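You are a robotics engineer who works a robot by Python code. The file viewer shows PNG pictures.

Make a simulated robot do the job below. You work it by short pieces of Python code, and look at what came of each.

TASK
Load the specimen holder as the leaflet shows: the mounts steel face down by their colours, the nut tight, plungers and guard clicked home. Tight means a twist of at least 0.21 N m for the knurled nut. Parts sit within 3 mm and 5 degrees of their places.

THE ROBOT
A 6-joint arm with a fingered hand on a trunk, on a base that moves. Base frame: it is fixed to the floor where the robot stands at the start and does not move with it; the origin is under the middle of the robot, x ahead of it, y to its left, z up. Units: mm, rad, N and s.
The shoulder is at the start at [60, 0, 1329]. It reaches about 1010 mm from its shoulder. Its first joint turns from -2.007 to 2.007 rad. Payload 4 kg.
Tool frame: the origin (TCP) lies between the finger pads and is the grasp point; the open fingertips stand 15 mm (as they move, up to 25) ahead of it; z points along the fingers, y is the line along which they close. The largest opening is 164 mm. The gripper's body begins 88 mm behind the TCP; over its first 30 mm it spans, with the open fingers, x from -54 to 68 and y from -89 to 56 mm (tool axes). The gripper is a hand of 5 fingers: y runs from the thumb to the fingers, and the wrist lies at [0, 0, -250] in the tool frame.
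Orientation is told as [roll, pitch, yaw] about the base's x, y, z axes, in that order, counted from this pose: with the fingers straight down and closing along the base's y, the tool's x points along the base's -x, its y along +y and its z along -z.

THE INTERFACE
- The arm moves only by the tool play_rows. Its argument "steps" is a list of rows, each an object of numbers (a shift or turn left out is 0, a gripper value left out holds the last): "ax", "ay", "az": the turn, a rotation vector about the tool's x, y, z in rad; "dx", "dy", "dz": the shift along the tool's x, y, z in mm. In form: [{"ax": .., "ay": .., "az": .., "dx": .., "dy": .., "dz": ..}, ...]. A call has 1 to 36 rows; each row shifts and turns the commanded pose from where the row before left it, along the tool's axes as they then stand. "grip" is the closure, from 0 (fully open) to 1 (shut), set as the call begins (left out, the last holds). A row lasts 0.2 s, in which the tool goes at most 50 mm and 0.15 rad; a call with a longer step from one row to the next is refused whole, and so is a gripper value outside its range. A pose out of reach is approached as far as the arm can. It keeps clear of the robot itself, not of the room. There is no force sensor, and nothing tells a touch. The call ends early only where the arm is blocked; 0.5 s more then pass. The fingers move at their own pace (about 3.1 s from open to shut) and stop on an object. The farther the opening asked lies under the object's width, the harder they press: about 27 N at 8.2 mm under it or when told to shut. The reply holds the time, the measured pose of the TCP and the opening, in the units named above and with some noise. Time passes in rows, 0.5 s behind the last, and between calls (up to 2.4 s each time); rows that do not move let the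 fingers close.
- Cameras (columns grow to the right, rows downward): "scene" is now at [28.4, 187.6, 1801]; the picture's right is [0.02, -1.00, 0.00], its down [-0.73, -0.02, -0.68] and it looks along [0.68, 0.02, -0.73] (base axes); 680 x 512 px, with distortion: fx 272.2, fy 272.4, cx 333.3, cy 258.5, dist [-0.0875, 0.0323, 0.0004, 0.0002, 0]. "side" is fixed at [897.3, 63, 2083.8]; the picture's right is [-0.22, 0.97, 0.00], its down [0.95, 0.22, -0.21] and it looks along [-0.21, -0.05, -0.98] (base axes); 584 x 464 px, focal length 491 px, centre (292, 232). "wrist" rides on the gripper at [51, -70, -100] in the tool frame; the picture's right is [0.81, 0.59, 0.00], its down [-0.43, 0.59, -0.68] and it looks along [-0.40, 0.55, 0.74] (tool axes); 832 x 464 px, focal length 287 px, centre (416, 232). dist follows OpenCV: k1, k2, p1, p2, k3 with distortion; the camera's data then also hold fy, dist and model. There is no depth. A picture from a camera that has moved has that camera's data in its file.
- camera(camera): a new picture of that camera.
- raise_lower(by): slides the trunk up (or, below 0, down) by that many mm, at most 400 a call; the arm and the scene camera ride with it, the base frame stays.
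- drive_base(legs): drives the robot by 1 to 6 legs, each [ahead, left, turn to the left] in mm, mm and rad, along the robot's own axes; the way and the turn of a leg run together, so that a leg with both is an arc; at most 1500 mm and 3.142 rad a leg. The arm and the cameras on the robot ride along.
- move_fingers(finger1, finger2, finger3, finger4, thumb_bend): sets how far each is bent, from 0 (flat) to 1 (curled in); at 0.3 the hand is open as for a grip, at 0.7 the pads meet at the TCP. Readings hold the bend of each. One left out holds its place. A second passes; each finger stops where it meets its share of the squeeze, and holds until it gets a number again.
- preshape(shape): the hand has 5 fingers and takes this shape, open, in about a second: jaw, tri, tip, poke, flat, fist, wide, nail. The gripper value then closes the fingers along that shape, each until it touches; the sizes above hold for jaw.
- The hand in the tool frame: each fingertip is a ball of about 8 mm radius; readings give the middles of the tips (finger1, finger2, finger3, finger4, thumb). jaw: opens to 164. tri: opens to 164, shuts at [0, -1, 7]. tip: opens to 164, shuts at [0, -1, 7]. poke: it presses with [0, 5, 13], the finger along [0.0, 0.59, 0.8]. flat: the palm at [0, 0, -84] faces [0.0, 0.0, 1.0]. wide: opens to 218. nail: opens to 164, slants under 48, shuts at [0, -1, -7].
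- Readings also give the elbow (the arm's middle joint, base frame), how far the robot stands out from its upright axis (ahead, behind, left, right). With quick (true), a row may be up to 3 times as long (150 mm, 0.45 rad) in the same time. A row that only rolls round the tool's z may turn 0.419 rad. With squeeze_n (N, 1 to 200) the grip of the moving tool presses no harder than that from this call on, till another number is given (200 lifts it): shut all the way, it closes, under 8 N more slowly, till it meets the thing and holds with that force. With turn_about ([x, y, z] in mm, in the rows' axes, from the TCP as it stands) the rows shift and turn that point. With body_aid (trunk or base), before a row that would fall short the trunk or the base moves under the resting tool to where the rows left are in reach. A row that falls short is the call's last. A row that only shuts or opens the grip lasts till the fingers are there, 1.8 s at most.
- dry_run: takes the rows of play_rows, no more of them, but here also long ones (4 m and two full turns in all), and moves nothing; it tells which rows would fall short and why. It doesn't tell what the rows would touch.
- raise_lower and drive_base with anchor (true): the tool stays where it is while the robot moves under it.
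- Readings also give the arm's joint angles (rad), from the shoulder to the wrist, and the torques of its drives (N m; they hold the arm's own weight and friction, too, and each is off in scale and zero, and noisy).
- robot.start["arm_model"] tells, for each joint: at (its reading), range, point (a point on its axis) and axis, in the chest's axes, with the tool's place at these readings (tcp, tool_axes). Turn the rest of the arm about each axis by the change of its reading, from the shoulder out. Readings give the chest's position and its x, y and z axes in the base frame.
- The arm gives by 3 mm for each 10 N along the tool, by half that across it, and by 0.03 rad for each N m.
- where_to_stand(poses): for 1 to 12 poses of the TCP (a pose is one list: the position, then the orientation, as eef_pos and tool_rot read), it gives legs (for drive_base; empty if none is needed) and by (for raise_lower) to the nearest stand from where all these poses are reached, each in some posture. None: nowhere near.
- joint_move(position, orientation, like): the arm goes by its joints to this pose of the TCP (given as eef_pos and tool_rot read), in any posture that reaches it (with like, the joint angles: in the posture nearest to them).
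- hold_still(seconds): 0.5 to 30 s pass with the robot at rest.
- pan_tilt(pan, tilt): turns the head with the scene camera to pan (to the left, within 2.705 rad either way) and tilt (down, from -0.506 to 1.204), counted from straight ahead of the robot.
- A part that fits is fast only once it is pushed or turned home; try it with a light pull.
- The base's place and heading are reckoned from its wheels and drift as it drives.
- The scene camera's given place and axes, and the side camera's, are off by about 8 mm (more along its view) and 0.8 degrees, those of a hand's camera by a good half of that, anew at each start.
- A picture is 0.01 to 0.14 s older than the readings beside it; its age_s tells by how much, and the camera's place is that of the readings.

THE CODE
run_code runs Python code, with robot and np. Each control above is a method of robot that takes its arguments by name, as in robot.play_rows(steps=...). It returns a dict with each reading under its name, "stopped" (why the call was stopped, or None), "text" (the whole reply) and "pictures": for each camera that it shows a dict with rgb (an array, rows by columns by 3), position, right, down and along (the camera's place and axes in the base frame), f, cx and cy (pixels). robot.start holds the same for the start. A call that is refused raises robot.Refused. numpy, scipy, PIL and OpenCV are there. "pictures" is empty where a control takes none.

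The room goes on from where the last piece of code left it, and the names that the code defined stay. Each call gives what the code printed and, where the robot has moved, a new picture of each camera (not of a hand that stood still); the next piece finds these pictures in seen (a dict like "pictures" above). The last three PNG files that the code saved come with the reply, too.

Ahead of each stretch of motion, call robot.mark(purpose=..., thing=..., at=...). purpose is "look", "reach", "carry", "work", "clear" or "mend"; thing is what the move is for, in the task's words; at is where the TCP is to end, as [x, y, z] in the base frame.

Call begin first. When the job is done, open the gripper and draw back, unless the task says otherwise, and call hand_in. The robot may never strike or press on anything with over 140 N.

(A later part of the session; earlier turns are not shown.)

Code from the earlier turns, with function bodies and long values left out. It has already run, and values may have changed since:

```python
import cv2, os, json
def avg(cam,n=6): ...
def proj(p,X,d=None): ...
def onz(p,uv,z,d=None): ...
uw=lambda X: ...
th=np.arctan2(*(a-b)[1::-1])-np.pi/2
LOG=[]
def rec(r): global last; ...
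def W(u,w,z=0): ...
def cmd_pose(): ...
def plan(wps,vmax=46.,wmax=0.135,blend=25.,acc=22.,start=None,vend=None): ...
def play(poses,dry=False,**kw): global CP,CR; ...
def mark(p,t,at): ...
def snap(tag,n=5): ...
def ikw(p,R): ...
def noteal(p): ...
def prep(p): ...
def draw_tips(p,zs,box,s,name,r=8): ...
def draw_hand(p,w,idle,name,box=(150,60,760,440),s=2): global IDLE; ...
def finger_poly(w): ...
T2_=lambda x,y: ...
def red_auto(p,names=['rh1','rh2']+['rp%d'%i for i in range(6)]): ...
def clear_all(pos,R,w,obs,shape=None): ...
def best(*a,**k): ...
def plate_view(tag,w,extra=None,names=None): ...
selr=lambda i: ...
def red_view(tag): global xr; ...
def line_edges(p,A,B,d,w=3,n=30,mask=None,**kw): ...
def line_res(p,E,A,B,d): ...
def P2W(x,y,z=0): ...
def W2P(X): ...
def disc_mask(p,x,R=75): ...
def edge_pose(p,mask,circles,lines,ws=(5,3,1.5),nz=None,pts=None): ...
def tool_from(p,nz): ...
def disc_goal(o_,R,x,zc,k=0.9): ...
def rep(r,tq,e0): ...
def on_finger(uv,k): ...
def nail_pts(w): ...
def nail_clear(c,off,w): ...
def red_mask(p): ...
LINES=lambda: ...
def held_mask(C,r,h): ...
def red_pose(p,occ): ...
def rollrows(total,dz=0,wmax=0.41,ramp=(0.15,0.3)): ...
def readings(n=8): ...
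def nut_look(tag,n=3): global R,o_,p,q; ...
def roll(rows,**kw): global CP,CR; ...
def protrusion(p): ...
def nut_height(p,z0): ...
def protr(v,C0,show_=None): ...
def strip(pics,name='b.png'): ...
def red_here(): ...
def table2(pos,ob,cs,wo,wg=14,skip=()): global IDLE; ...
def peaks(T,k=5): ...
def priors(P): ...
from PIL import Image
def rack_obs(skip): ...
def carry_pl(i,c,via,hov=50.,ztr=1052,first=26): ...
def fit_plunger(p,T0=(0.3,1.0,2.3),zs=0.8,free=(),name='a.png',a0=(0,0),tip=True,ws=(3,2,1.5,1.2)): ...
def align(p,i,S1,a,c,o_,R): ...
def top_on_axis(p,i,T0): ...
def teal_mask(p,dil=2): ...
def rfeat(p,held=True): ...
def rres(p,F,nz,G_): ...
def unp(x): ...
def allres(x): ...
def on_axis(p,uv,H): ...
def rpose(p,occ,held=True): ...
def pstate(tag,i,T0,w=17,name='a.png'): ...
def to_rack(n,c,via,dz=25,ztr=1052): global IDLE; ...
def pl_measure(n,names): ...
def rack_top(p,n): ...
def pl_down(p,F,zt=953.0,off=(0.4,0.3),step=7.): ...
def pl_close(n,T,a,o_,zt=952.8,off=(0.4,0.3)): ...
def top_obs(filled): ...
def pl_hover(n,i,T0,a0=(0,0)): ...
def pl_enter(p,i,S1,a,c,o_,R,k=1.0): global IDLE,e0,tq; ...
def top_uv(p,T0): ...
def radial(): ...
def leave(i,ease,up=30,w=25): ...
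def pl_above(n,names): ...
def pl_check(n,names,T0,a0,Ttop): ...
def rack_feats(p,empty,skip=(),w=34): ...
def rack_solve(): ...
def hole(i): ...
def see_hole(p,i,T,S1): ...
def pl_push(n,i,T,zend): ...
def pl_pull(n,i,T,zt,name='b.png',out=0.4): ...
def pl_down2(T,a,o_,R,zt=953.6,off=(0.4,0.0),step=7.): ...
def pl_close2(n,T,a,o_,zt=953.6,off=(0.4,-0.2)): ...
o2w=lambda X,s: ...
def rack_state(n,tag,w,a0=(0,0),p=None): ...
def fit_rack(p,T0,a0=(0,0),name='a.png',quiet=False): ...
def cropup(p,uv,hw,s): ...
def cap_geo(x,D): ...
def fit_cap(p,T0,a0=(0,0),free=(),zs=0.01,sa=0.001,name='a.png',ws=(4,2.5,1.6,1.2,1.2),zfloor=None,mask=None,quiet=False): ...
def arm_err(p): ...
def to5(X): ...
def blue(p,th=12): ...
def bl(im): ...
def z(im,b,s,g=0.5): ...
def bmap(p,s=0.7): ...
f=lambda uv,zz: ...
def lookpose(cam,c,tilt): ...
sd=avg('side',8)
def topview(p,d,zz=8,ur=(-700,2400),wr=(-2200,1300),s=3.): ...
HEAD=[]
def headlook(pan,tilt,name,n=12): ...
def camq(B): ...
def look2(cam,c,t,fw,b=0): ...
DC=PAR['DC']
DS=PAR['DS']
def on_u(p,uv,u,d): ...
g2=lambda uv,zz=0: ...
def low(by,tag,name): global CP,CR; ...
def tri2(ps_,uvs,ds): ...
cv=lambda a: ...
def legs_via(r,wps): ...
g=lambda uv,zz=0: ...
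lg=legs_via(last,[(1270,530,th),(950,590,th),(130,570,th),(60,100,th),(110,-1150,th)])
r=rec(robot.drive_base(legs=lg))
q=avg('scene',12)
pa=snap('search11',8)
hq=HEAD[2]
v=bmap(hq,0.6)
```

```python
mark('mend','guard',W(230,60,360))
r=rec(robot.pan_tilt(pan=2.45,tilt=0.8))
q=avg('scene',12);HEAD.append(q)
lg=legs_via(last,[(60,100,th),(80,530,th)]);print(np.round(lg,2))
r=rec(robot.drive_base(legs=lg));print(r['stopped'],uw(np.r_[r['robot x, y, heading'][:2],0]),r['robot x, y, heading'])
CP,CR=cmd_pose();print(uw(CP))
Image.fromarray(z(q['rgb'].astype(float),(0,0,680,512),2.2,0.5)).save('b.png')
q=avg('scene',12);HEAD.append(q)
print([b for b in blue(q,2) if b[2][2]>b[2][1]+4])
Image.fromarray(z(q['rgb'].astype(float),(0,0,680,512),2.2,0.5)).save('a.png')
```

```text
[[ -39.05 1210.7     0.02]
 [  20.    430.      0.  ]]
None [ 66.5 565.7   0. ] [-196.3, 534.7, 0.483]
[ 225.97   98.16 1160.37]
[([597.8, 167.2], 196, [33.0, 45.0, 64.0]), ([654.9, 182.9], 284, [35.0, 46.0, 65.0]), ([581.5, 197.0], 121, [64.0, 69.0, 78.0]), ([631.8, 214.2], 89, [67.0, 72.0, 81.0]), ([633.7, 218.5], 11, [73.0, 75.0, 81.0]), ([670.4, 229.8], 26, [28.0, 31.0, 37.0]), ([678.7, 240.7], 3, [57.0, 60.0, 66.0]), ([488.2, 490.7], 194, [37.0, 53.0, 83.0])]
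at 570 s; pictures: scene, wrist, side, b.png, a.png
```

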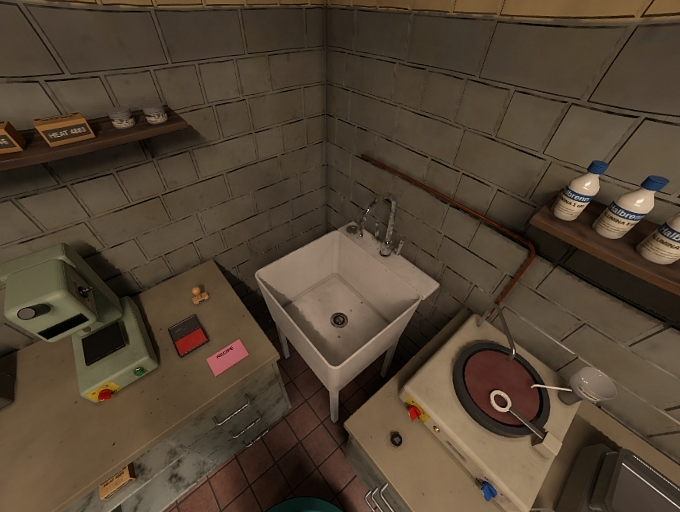

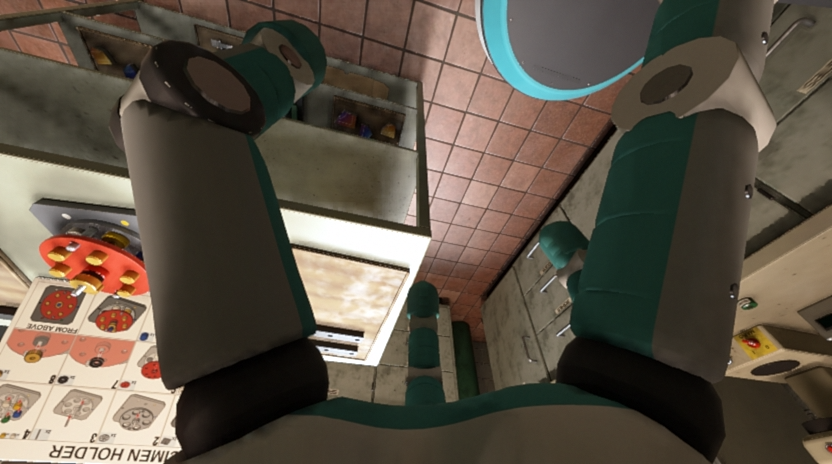

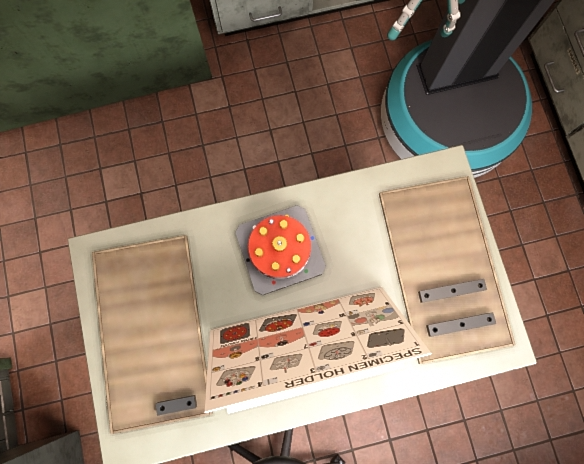

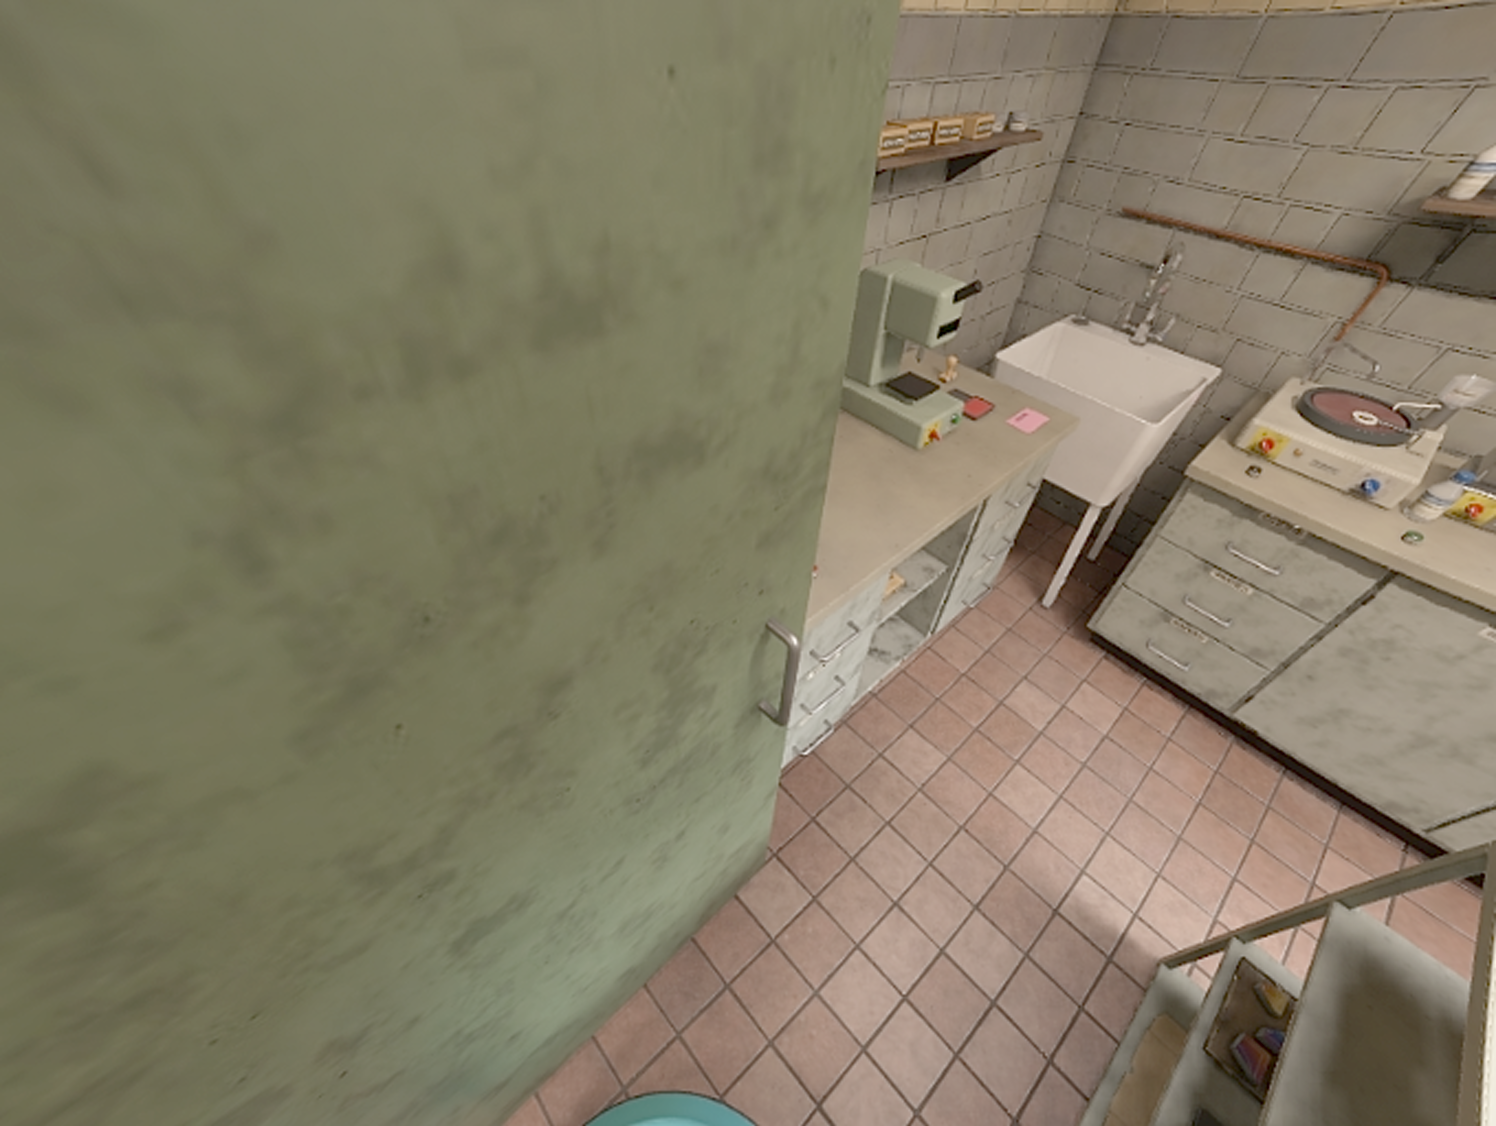

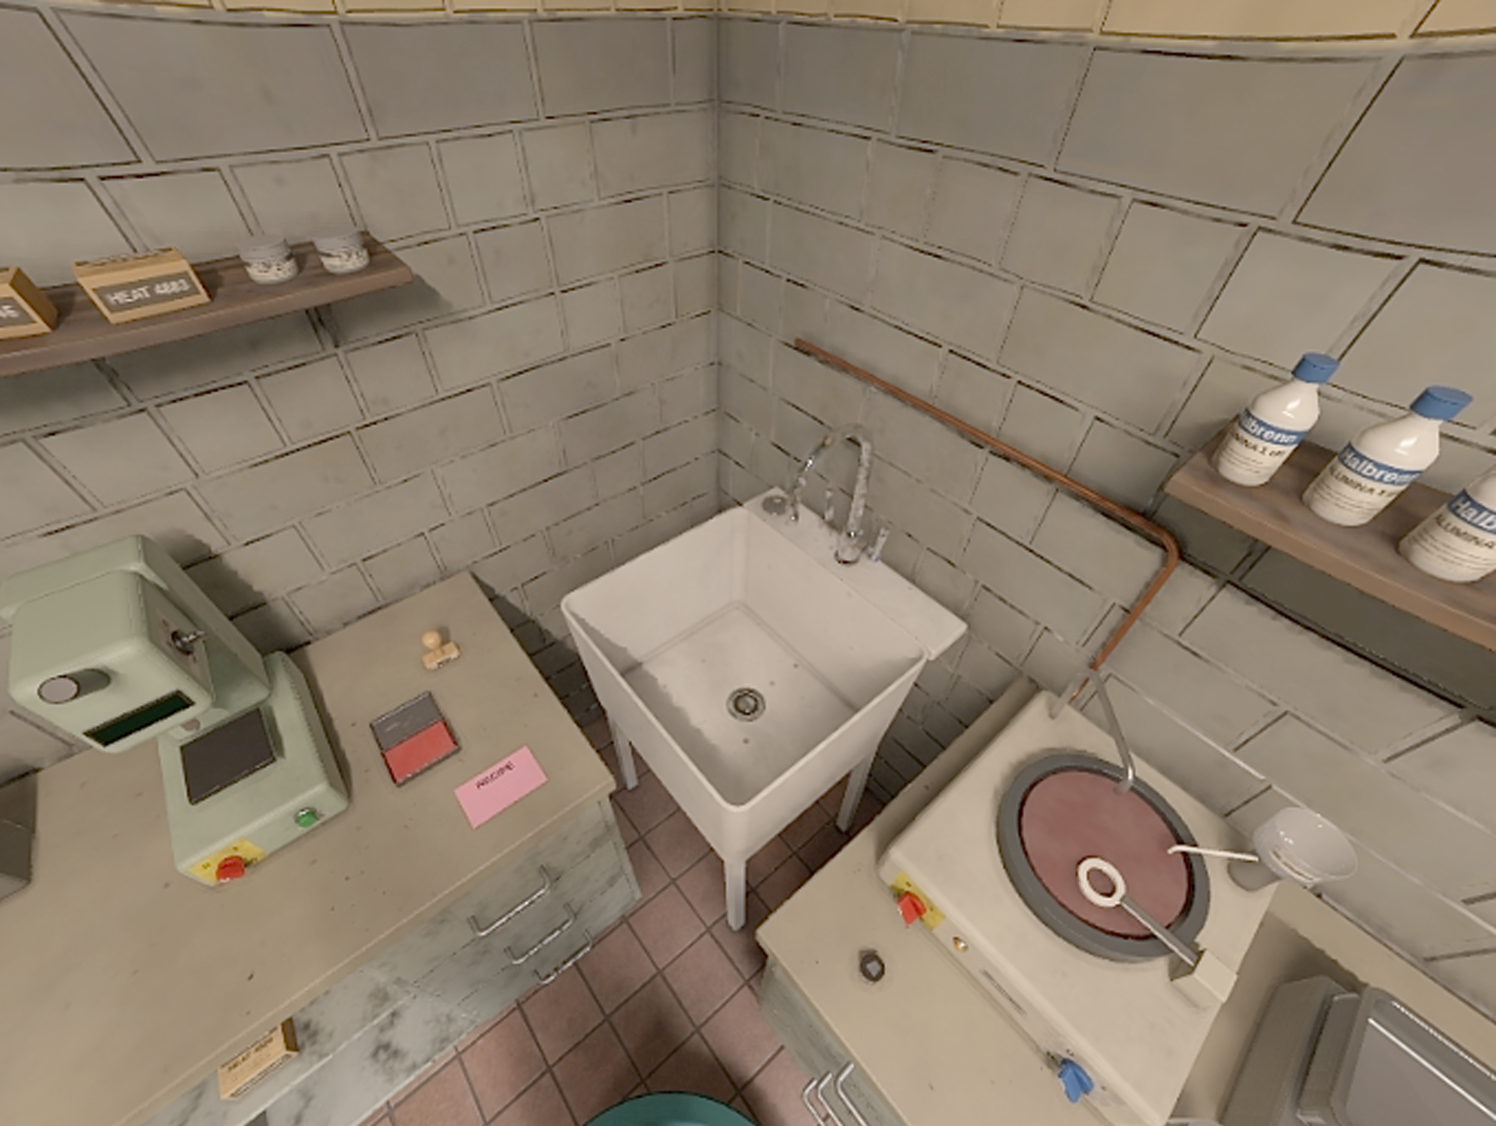

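```python
r=rec(robot.raise_lower(by=-400));pa=snap('search12',6)
r=rec(robot.raise_lower(by=-400));CP,CR=cmd_pose()
q=avg('scene',20);HEAD.append(q);print(uw(q['position']))
print([b for b in blue(q,1) if b[2][2]>b[2][1]+2])
Image.fromarray(z(q['rgb'].astype(float),(0,0,680,512),2.3,0.42)).save('a.png')
```

```text
search12 212 cam in cmd [ 50.68 -70.7  298.54] rot [-2.04 -3.39 -1.66]
[ 33.09 831.48 961.  ]
[([437.7, 0.3], 26, [37.0, 42.0, 51.0]), ([434.9, 5.9], 46, [46.0, 49.0, 55.0]), ([429.4, 54.5], 124, [33.0, 40.0, 51.0]), ([347.1, 81.1], 970, [26.0, 35.0, 55.0]), ([429.5, 62.0], 6, [29.0, 32.0, 37.0]), ([429.6, 66.2], 44, [44.0, 48.0, 54.0]), ([434.5, 496.3], 511, [69.0, 134.0, 137.0])]
at 582 s; pictures: scene, wrist, side, a.png
```

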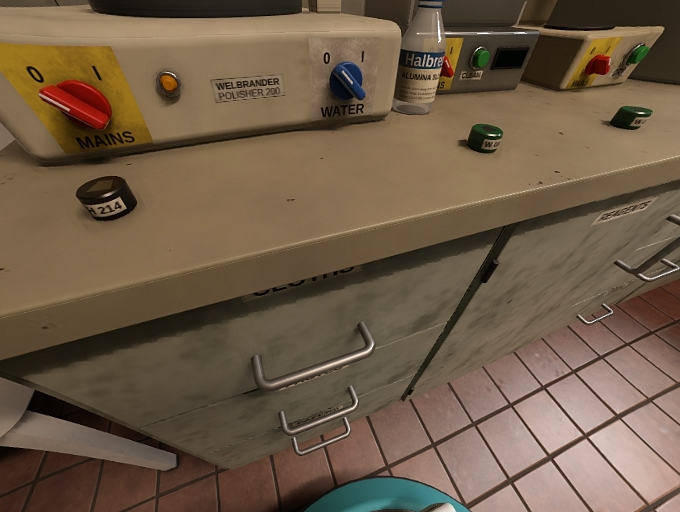

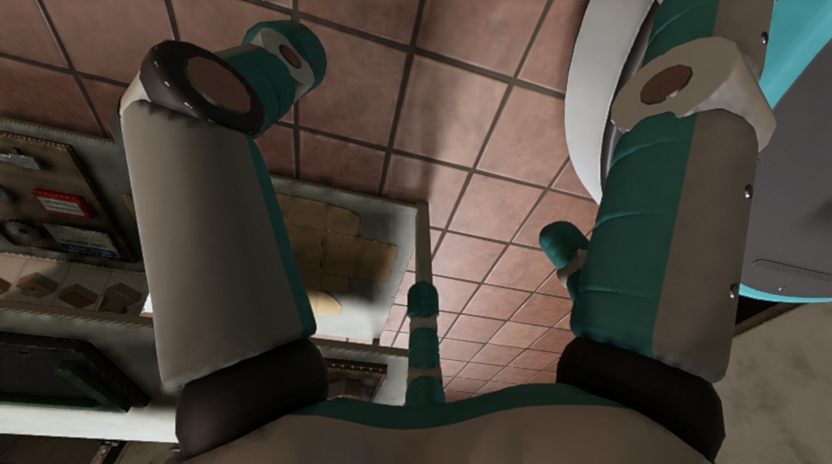

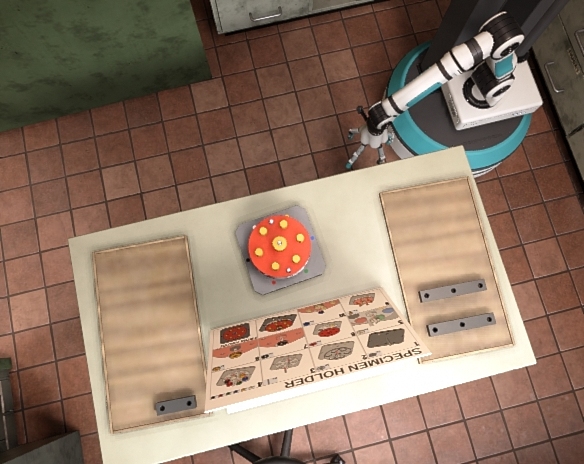

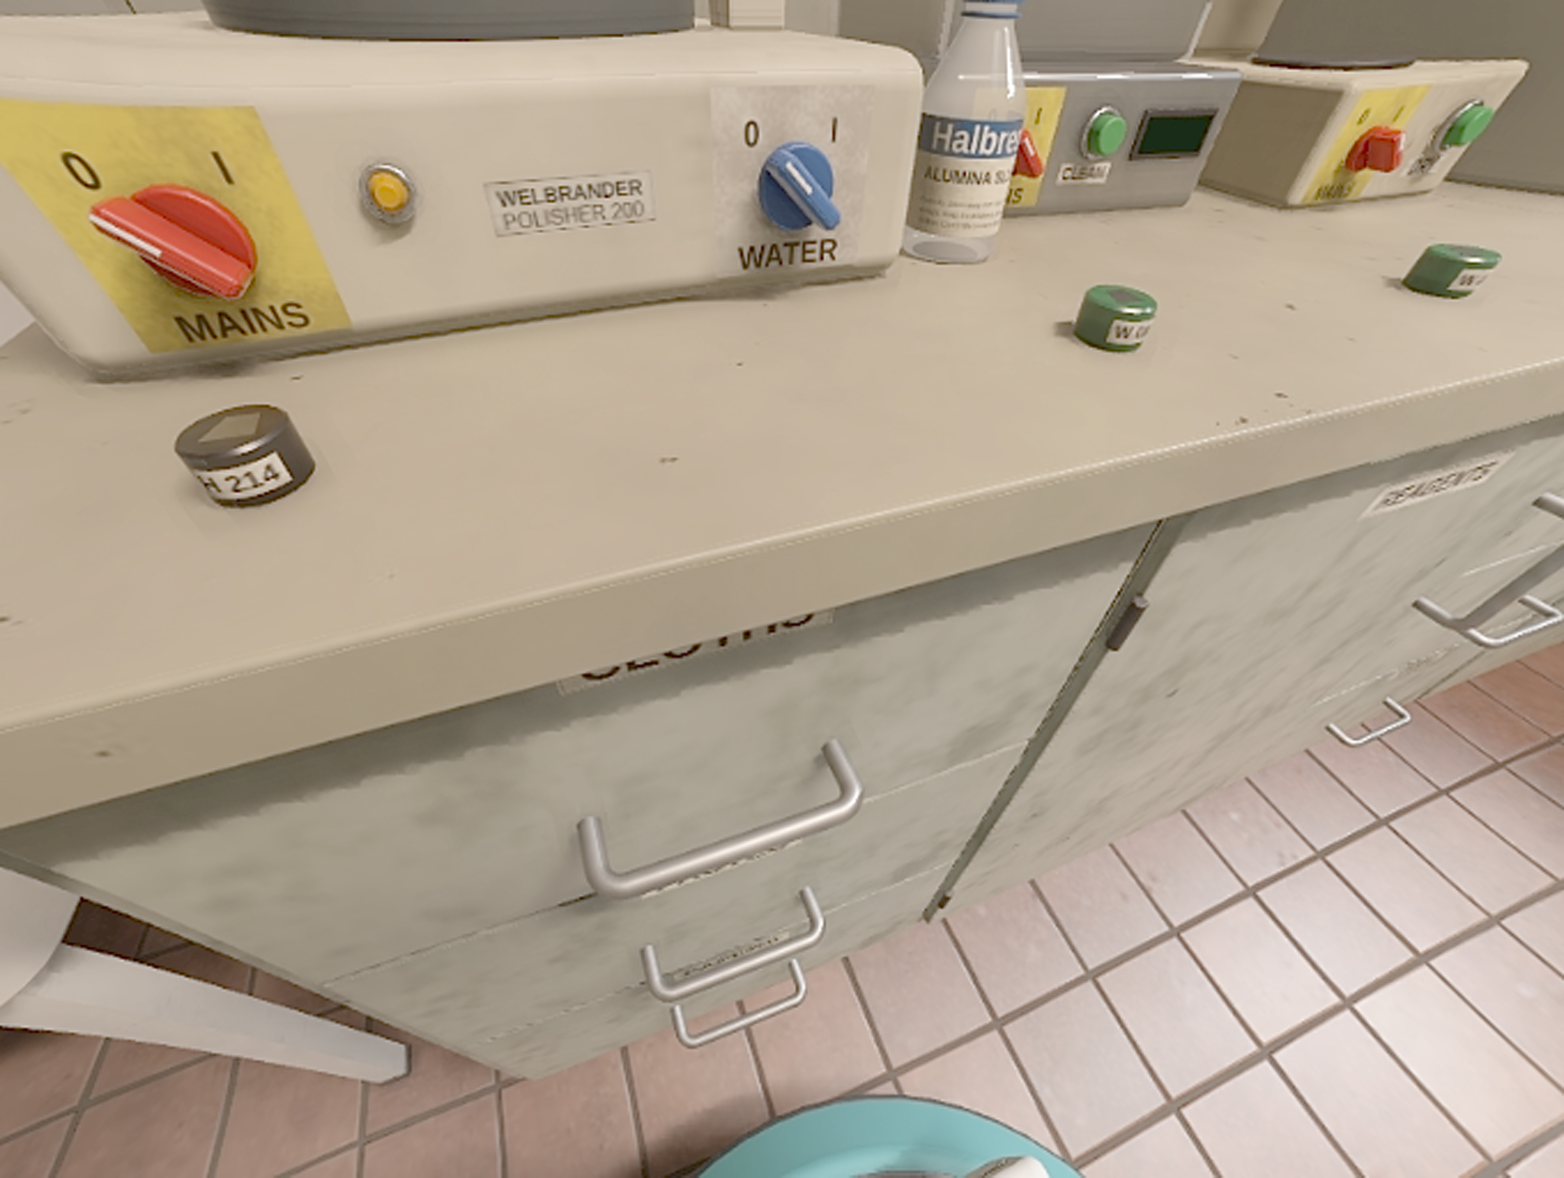

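```python
for l in LOG[-4:]: print({k:l.get(k) for k in('time_s','stopped','head pan, tilt','chest position','trunk travel left (down, up)','robot x, y, heading')})
print(last['text'])
print(uw(np.array(q['along'])))
```

```text
{'time_s': 561.4, 'stopped': None, 'head pan, tilt': [2.449, 0.799], 'chest position': [580.5, -950.9, 1284.8], 'trunk travel left (down, up)': [-813.0, 177.0], 'robot x, y, heading': [580.2, -951.5, 0.45]}
{'time_s': 570.5, 'stopped': None, 'head pan, tilt': [2.449, 0.799], 'chest position': [-196.4, 532.3, 1284.1], 'trunk travel left (down, up)': [-813.0, 177.0], 'robot x, y, heading': [-196.3, 534.7, 0.483]}
{'time_s': 575.9, 'stopped': None, 'head pan, tilt': [2.449, 0.799], 'chest position': [-196.6, 532.1, 885.8], 'trunk travel left (down, up)': [-413.0, 577.0], 'robot x, y, heading': [-196.3, 534.8, 0.483]}
{'time_s': 581.9, 'stopped': None, 'head pan, tilt': [1.21, 0.799], 'chest position': [-197.3, 532.4, 487.4], 'trunk travel left (down, up)': [-13.0, 977.0], 'robot x, y, heading': [-196.3, 534.9, 0.483]}
time_s: 581.9
eef_pos: [157.7, 190.3, 360.9]
tool_rot: [0.002, -0.001, -0.2]
grip_width: 130.7
shape: tri
bend: [0.05, 0.38, 0.38, 0.0, 0.38]
fingertips: [[109.6, -35.0, -8.0], [43.1, 59.0, 7.6], [-43.1, 59.7, 7.3], [-112.8, -36.9, -11.0], [-0.2, -73.6, 6.7]]
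joint angles: [1.37, 0.257, 0.0, 1.946, 0.0, 0.937, -2.26]
joint torques: [1.0, -16.28, 0.25, -9.25, -0.02, 0.04, 0.01]
elbow: [-61.1, 462.6, 819.2]
trunk travel left (down, up): [-13.0, 977.0]
robot x, y, heading: [-196.3, 534.9, 0.483]
stands out: [308.0, 350.0, 317.0, 581.0]
chest position: [-197.3, 532.4, 487.4]
chest axes: [[0.8864, 0.463, 0.0], [-0.463, 0.8864, 0.0007], [0.0003, -0.0006, 1.0]]
head pan, tilt: [1.21, 0.799]
[ 0.24  0.66 -0.72]
at 582 s; pictures: none, as the robot has not moved
```

```python
try:
    r=rec(robot.pan_tilt(pan=2.0,tilt=0.7));print(r['text'][:200],r['head pan, tilt'])
except robot.Refused as e: print('refused',e)
q=avg('scene',20);HEAD.append(q);print(uw(q['position']))
print([b for b in blue(q,1) if b[2][2]>b[2][1]+2])
Image.fromarray(z(q['rgb'].astype(float),(0,0,680,512),2.3,0.42)).save('a.png')
```

```text
time_s: 583.0
eef_pos: [157.7, 190.3, 360.8]
tool_rot: [0.002, -0.003, -0.2]
grip_width: 130.7
shape: tri
bend: [0.05, 0.38, 0.38, 0.0, 0.38]
fingertips: [[109.6, -35.0, -8.0], [43.1, 59.0, 7.6], [-43 [1.201, 0.702]
[ 35.4 835.8 969.8]
[([418.7, 45.6], 387, [26.0, 36.0, 49.0]), ([419.9, 58.4], 30, [38.0, 40.0, 45.0]), ([416.3, 99.4], 97, [34.0, 41.0, 50.0]), ([417.5, 105.5], 4, [28.0, 29.0, 33.0]), ([340.1, 124.7], 837, [27.0, 36.0, 56.0]), ([417.5, 109.5], 34, [40.0, 44.0, 49.0])]
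at 583 s; pictures: scene, wrist, side, a.png
```

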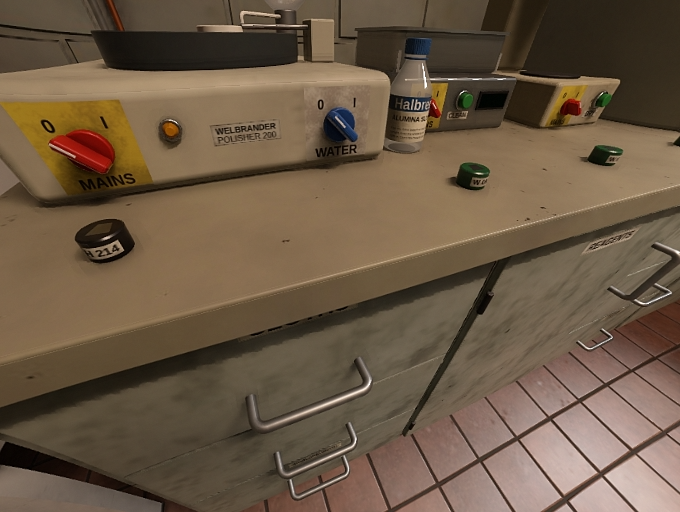

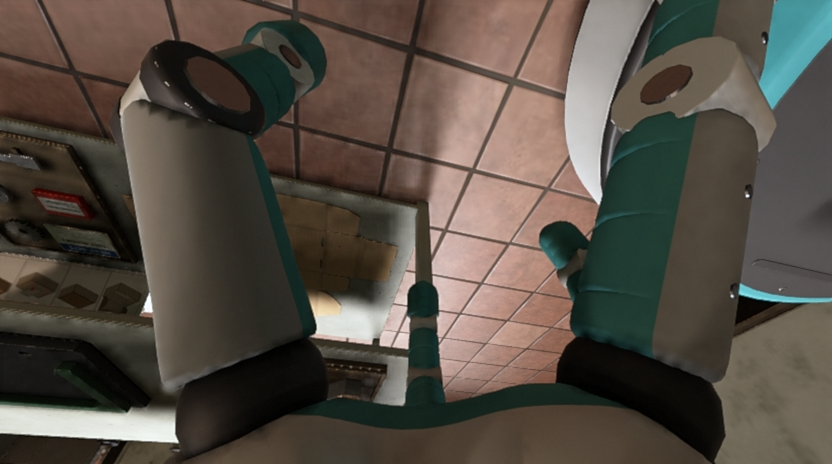

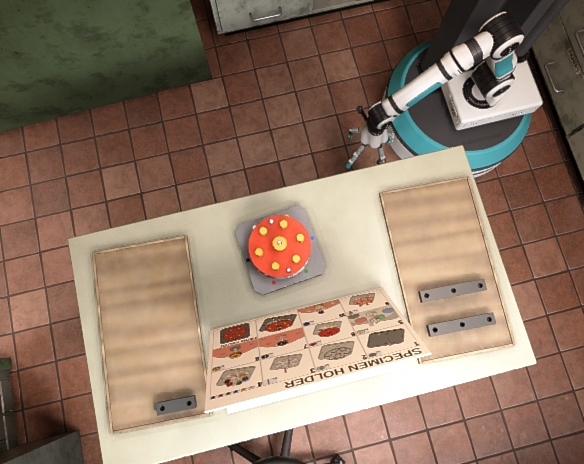

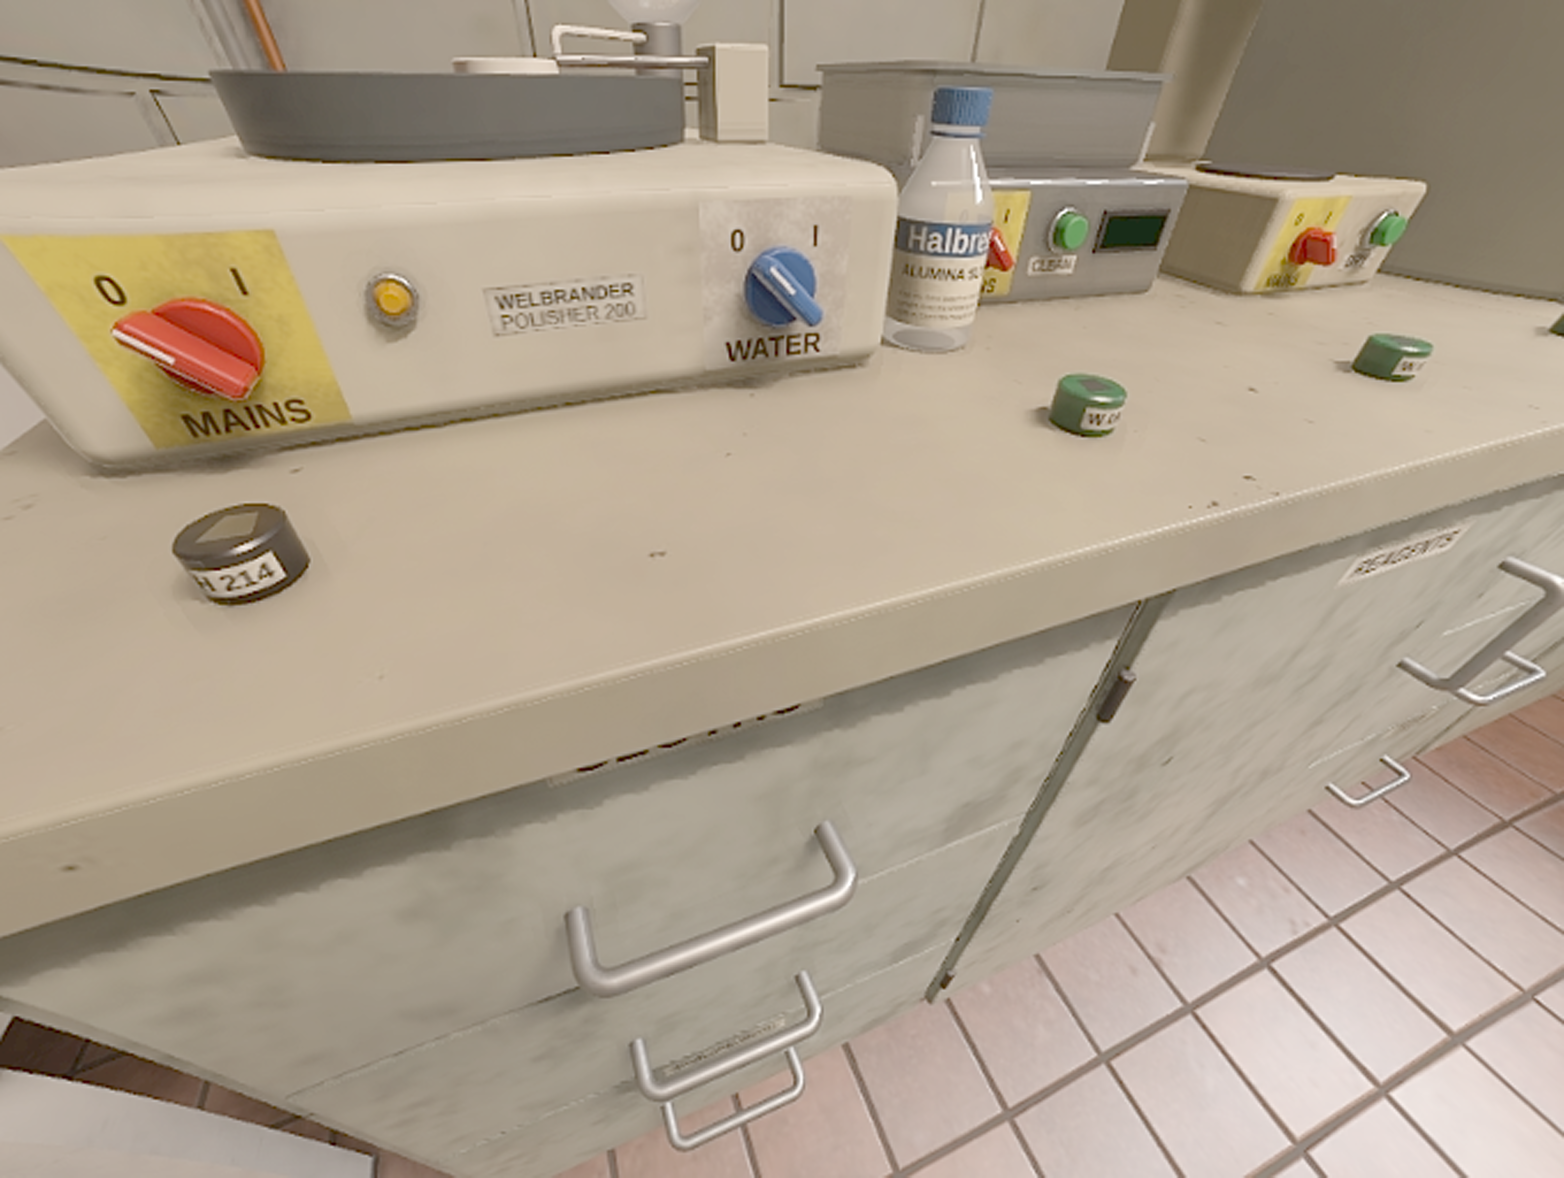

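```python
r=rec(robot.pan_tilt(pan=1.2,tilt=1.2));print(r['head pan, tilt'])
q=avg('scene',24);HEAD.append(q);print(uw(q['position']))
print([b for b in blue(q,1) if b[2][2]>b[2][1]+2])
Image.fromarray(z(q['rgb'].astype(float),(0,180,260,512),4.5,0.4)).save('a.png')
sd=avg('side',16)
Image.fromarray(z(sd['rgb'].astype(float),(170,0,420,100),6.4,0.4)).save('b.png')
```

```text
[0.901, 1.199]
[ 39.48 796.07 931.  ]
[([466.9, 355.9], 1088, [94.0, 173.0, 177.0])]
at 584 s; pictures: scene, wrist, side, a.png, b.png
```

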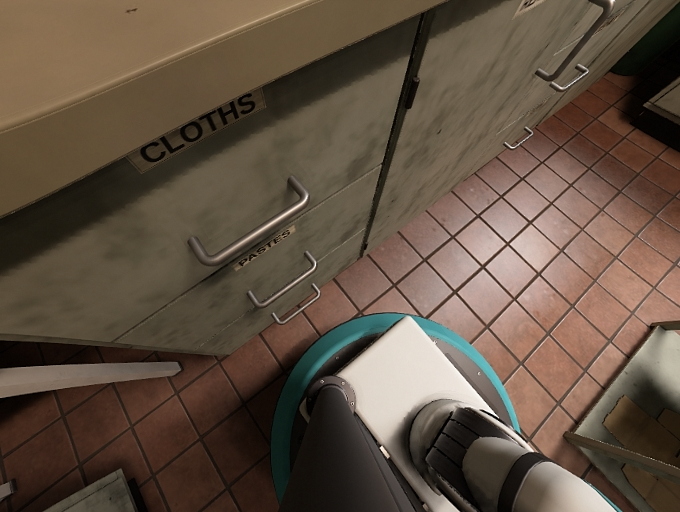

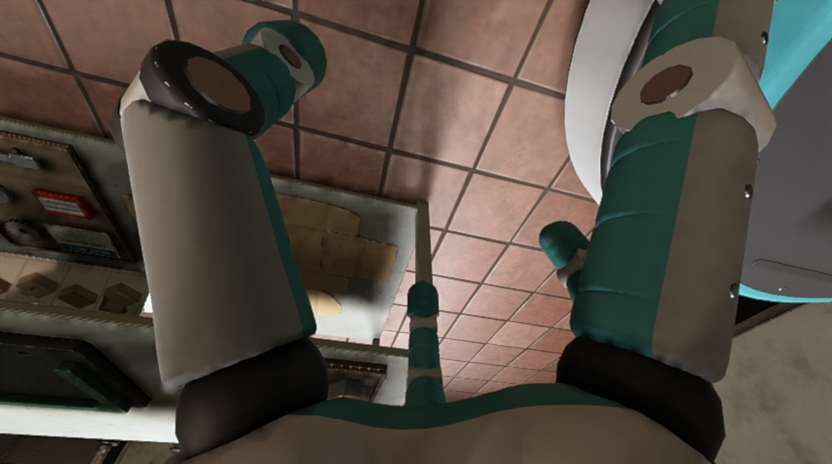

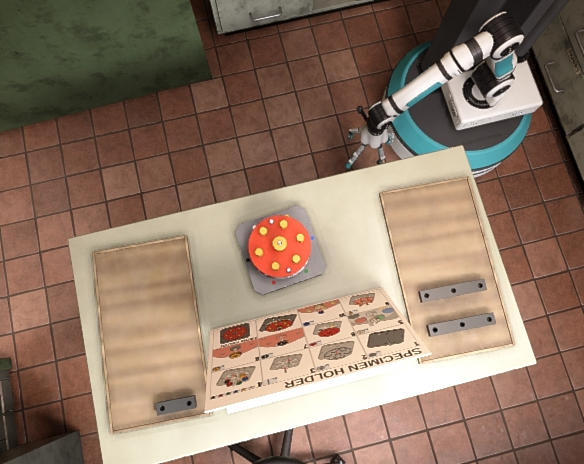

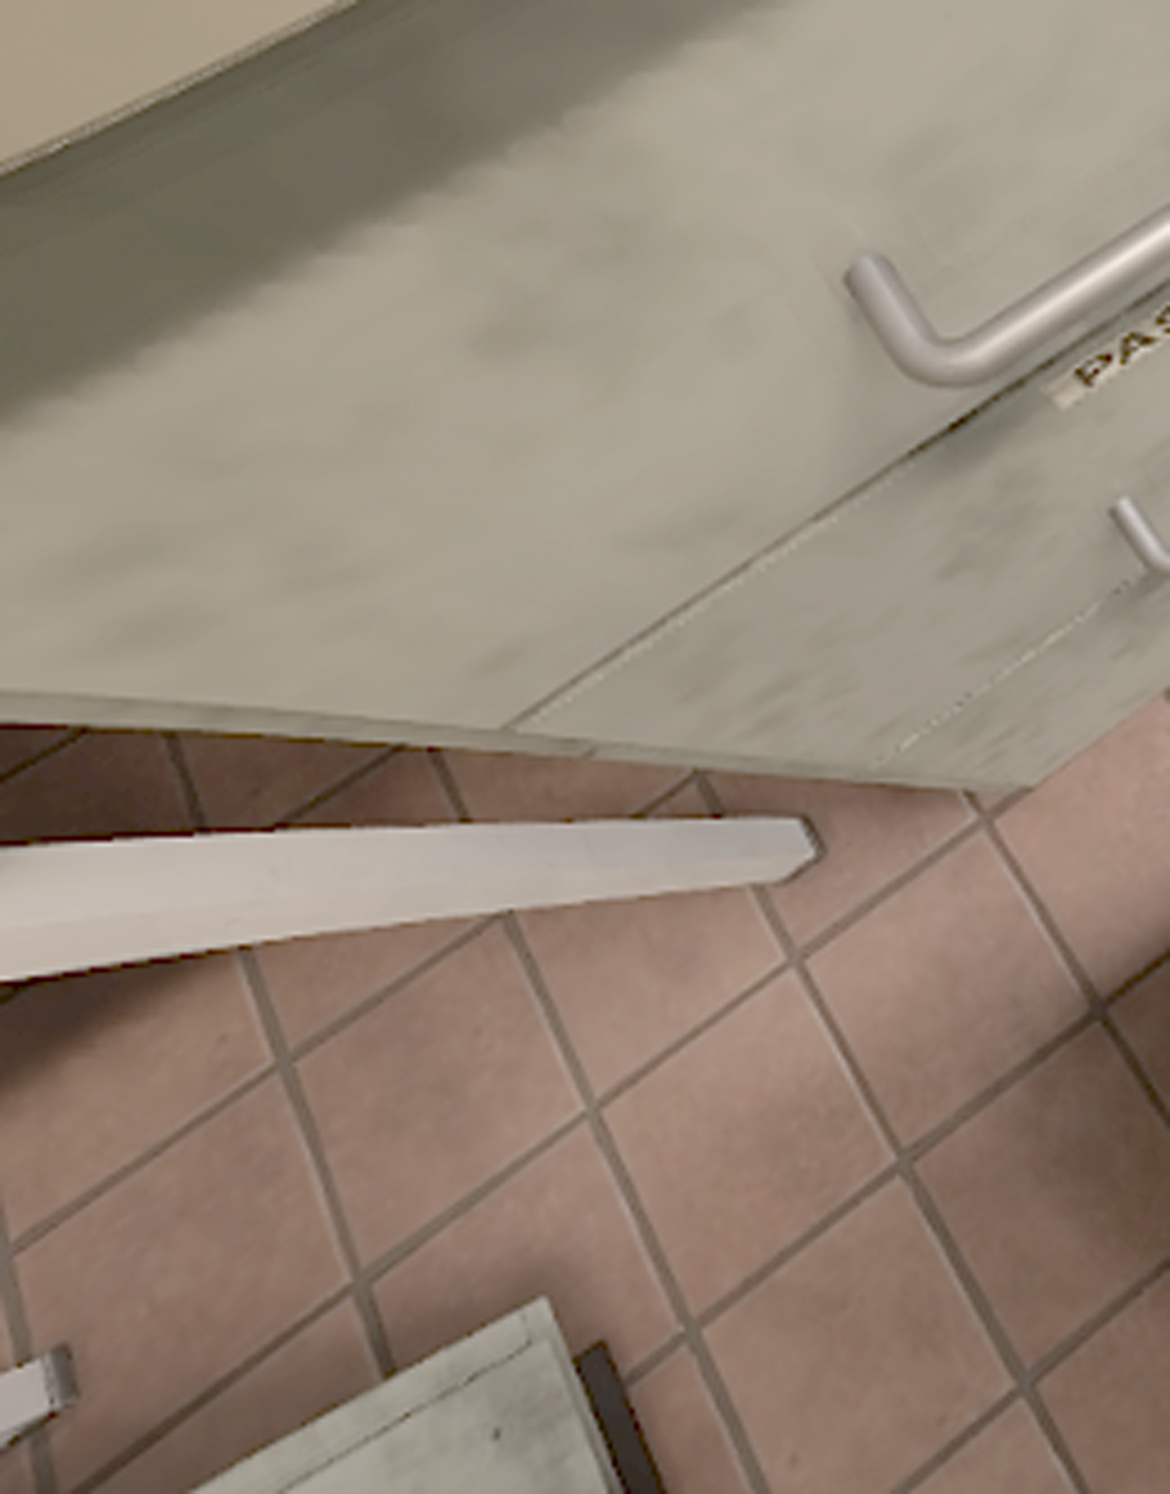

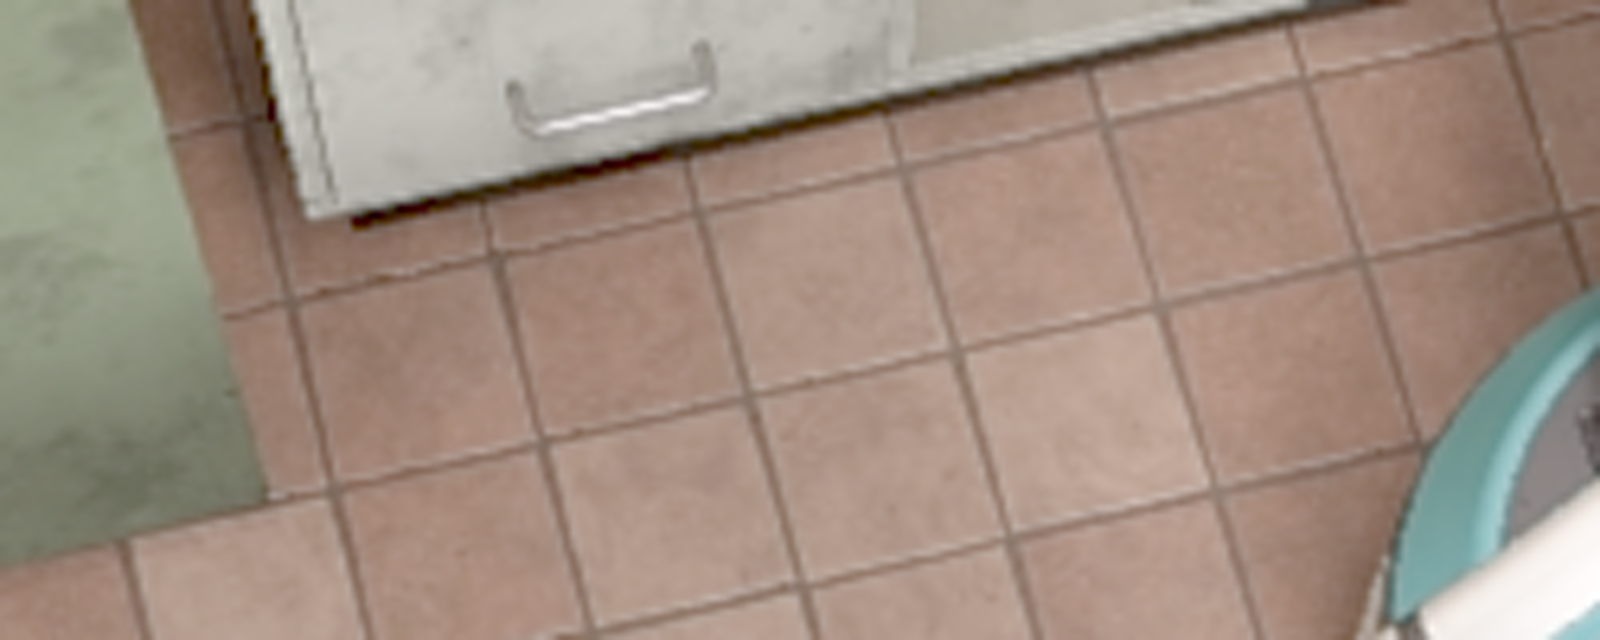

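```python
UU=lookpose(W(100,-80,36),160,-62);print(uw(UU[0]),uw(UU[0]-250*UU[1][:,2]))
M=lookpose(W(120,-40,200),170,-45)
ps=plan([(M[0],M[1],60),UU],vend=12);play(ps,dry=True)
chest=np.array(last['chest position']);CA=np.array(last['chest axes']).T
print(ikw(*UU),ikw(CP,CR),last['joint angles'])
print(proj(camq(UU),np.array([W(470,190,0),W(470,-815,0),W(1020,190,0),W(1020,-815,0),W(470,-300,0),W(470,-300,19)])).round())
```

```text
[ 221.17 -124.11   65.52] [ 13.75 -48.62 182.89]
13 would fall short: row 11 (row 11: joint 6 at its end (1 is at the shoulder); short by 28.0 mm and 0.07 rad; another posture of the arm reaches the last pose; with body_aid the robot looks for a place from which the rows are in reach)

Traceback (most recent call last):
  File "code83", line 7, in ikw
    def ikw(p,R): return ik(CA.T@(p-chest),CA.T@R,last['joint angles'])
                         ~~^^^^^^^^^^^^^^^^^^^^^^^^^^^^^^^^^^^^^^^^^^^^
  File "code6", line 21, in ik
    s=least_squares(f,np.clip(qi[IDX],QR[IDX,0]+1e-3,QR[IDX,1]-1e-3),bounds=(QR[IDX,0],QR[IDX,1]))
  File "code6", line 19, in f
    q=np.zeros(7);q[IDX]=x;a,B=fk(q)
                               ~~^^^
  File "code6", line 9, in fk
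    M=Rot.from_rotvec(AX[i]/np.linalg.norm(AX[i])*(q[i]-q0[i])).as_matrix()
                                                        ~~^^^
KeyError: 6
at 584 s; pictures: scene, wrist, side
```

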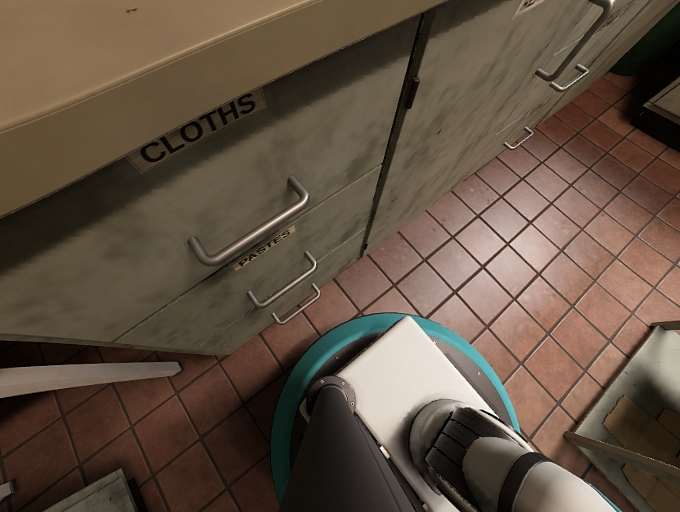

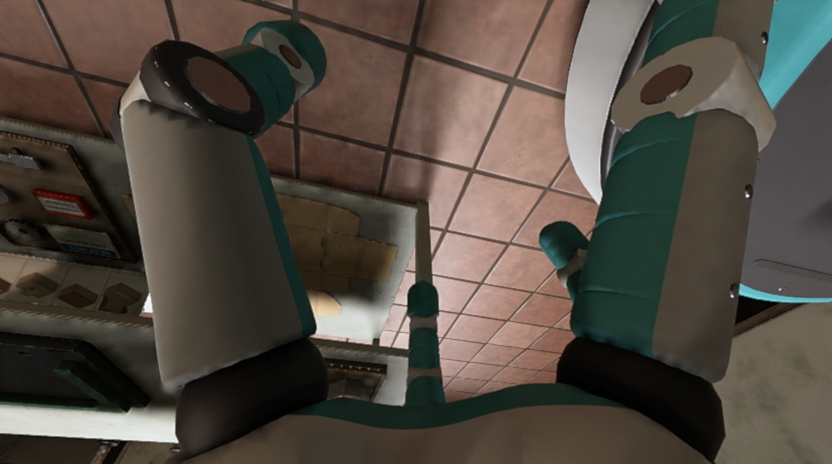

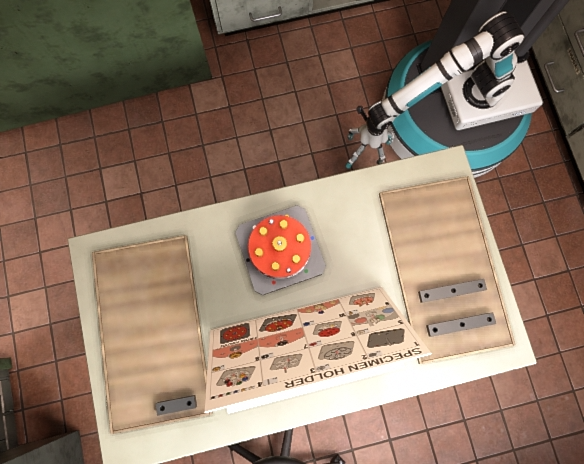

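```python
q0=np.array(robot.start['arm_model']['at'])
import dis,types
mine={'q0','z','s1','s0','f','g','g2','M','T','B','L','B1','B2','d','v','m','b','st','sd','sc','P1','ps','q','q_','p','r','pa','pb','ba','c_','k','g0','g1','wm','cc','w0','dS','Lp','LR','tg','cands','o','c','uv','dep','i','hq','cv','o7','o8','lg','leg','tiles','X','rad','Rc','u','t','cam','fw','a','nm','pp','d_','UU','l','DC','DS','p1_','p2_','p3_','low','blue','bl','bmap','f_n','HEAD','tri2','on_u'}
def gl(code):
    s={i.argval for i in dis.get_instructions(code) if i.opname=='LOAD_GLOBAL'}
    for c in code.co_consts:
        if isinstance(c,types.CodeType): s|=gl(c)
    return s
for k_,v_ in list(globals().items()):
    if isinstance(v_,types.FunctionType) and v_.__globals__ is globals():
        x_=gl(v_.__code__)&mine
        if x_: print(k_,x_)
print(ikw(CP,CR),last['joint angles'])
for cam_,c_ in [((100,-80,36),160),((110,-60,36),145),((130,-60,36),140)]:
    UU=lookpose(W(*cam_),c_,-62);print(ikw(*UU))
    print(proj(camq(UU),np.array([W(470,190,0),W(470,-815,0),W(1020,190,0),W(1020,-815,0),W(470,-300,0),W(470,-300,19)])).round().tolist())
```

```text
fk {'q0'}
ik {'q0'}
f {'sd', 'dS'}
g {'hq', 'DC'}
T2_ {'T'}
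on_finger {'q'}
nut_look {'p'}
g2 {'pa'}
headlook {'blue', 'HEAD', 'z'}
low {'blue', 'z'}
(array([ 1.37,  0.26,  0.  ,  1.94, -0.  ,  0.94, -2.26]), np.float64(1.3906086203686277e-13)) [1.37, 0.258, 0.0, 1.946, 0.0, 0.937, -2.26]
(array([ 1.76,  1.48,  0.  ,  1.  ,  1.36,  1.1 , -3.  ]), np.float64(8.556474159943477))
[[875.0, 111.0], [132.0, 138.0], [637.0, 142.0], [315.0, 146.0], [358.0, 130.0], [359.0, 144.0]]
(array([ 1.74,  1.41,  0.  ,  1.15,  1.56,  0.94, -3.  ]), np.float64(29.348734447592275))
[[1275.0, 79.0], [246.0, 141.0], [780.0, 138.0], [391.0, 147.0], [423.0, 130.0], [423.0, 144.0]]
(array([ 1.71,  1.39,  0.  ,  1.18,  1.66,  0.87, -3.  ]), np.float64(34.935978389619834))
[[1763.0, 34.0], [271.0, 141.0], [859.0, 135.0], [414.0, 147.0], [441.0, 129.0], [441.0, 144.0]]
at 584 s; pictures: none, as the robot has not moved
```

```python
for cam_,c_ in [((100,-100,36),172),((110,-110,36),170),((100,-90,36),178)]:
    UU=lookpose(W(*cam_),c_,-62);print(ikw(*UU))
    print(proj(camq(UU),np.array([W(470,190,0),W(470,-815,0),W(1020,190,0),W(1020,-815,0),W(470,-300,0),W(470,-300,19)])).round().tolist())
    M=lookpose(W(120,-50,190),178,-48)
    ps=plan([(M[0],M[1],60),UU],vend=12);play(ps,dry=True)
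```

```text
(array([ 1.76,  1.58,  0.  ,  0.79,  1.19,  1.25, -2.95]), np.float64(3.1077421824393345e-13))
[[733.0, 121.0], [-11.0, 132.0], [559.0, 143.0], [244.0, 145.0], [303.0, 128.0], [304.0, 143.0]]
13 every row is in reach

(array([ 1.74,  1.6 ,  0.  ,  0.75,  1.22,  1.22, -2.91]), np.float64(1.1092996551254293e-12))
[[778.0, 119.0], [15.0, 133.0], [577.0, 143.0], [258.0, 145.0], [318.0, 127.0], [319.0, 143.0]]
13 every row is in reach

(array([ 1.76,  1.58,  0.  ,  0.8 ,  1.13,  1.32, -2.98]), np.float64(5.291527885994257e-13))
[[664.0, 125.0], [-132.0, 128.0], [519.0, 144.0], [196.0, 144.0], [257.0, 126.0], [259.0, 142.0]]
13 every row is in reach
at 584 s; pictures: scene, wrist, side
```

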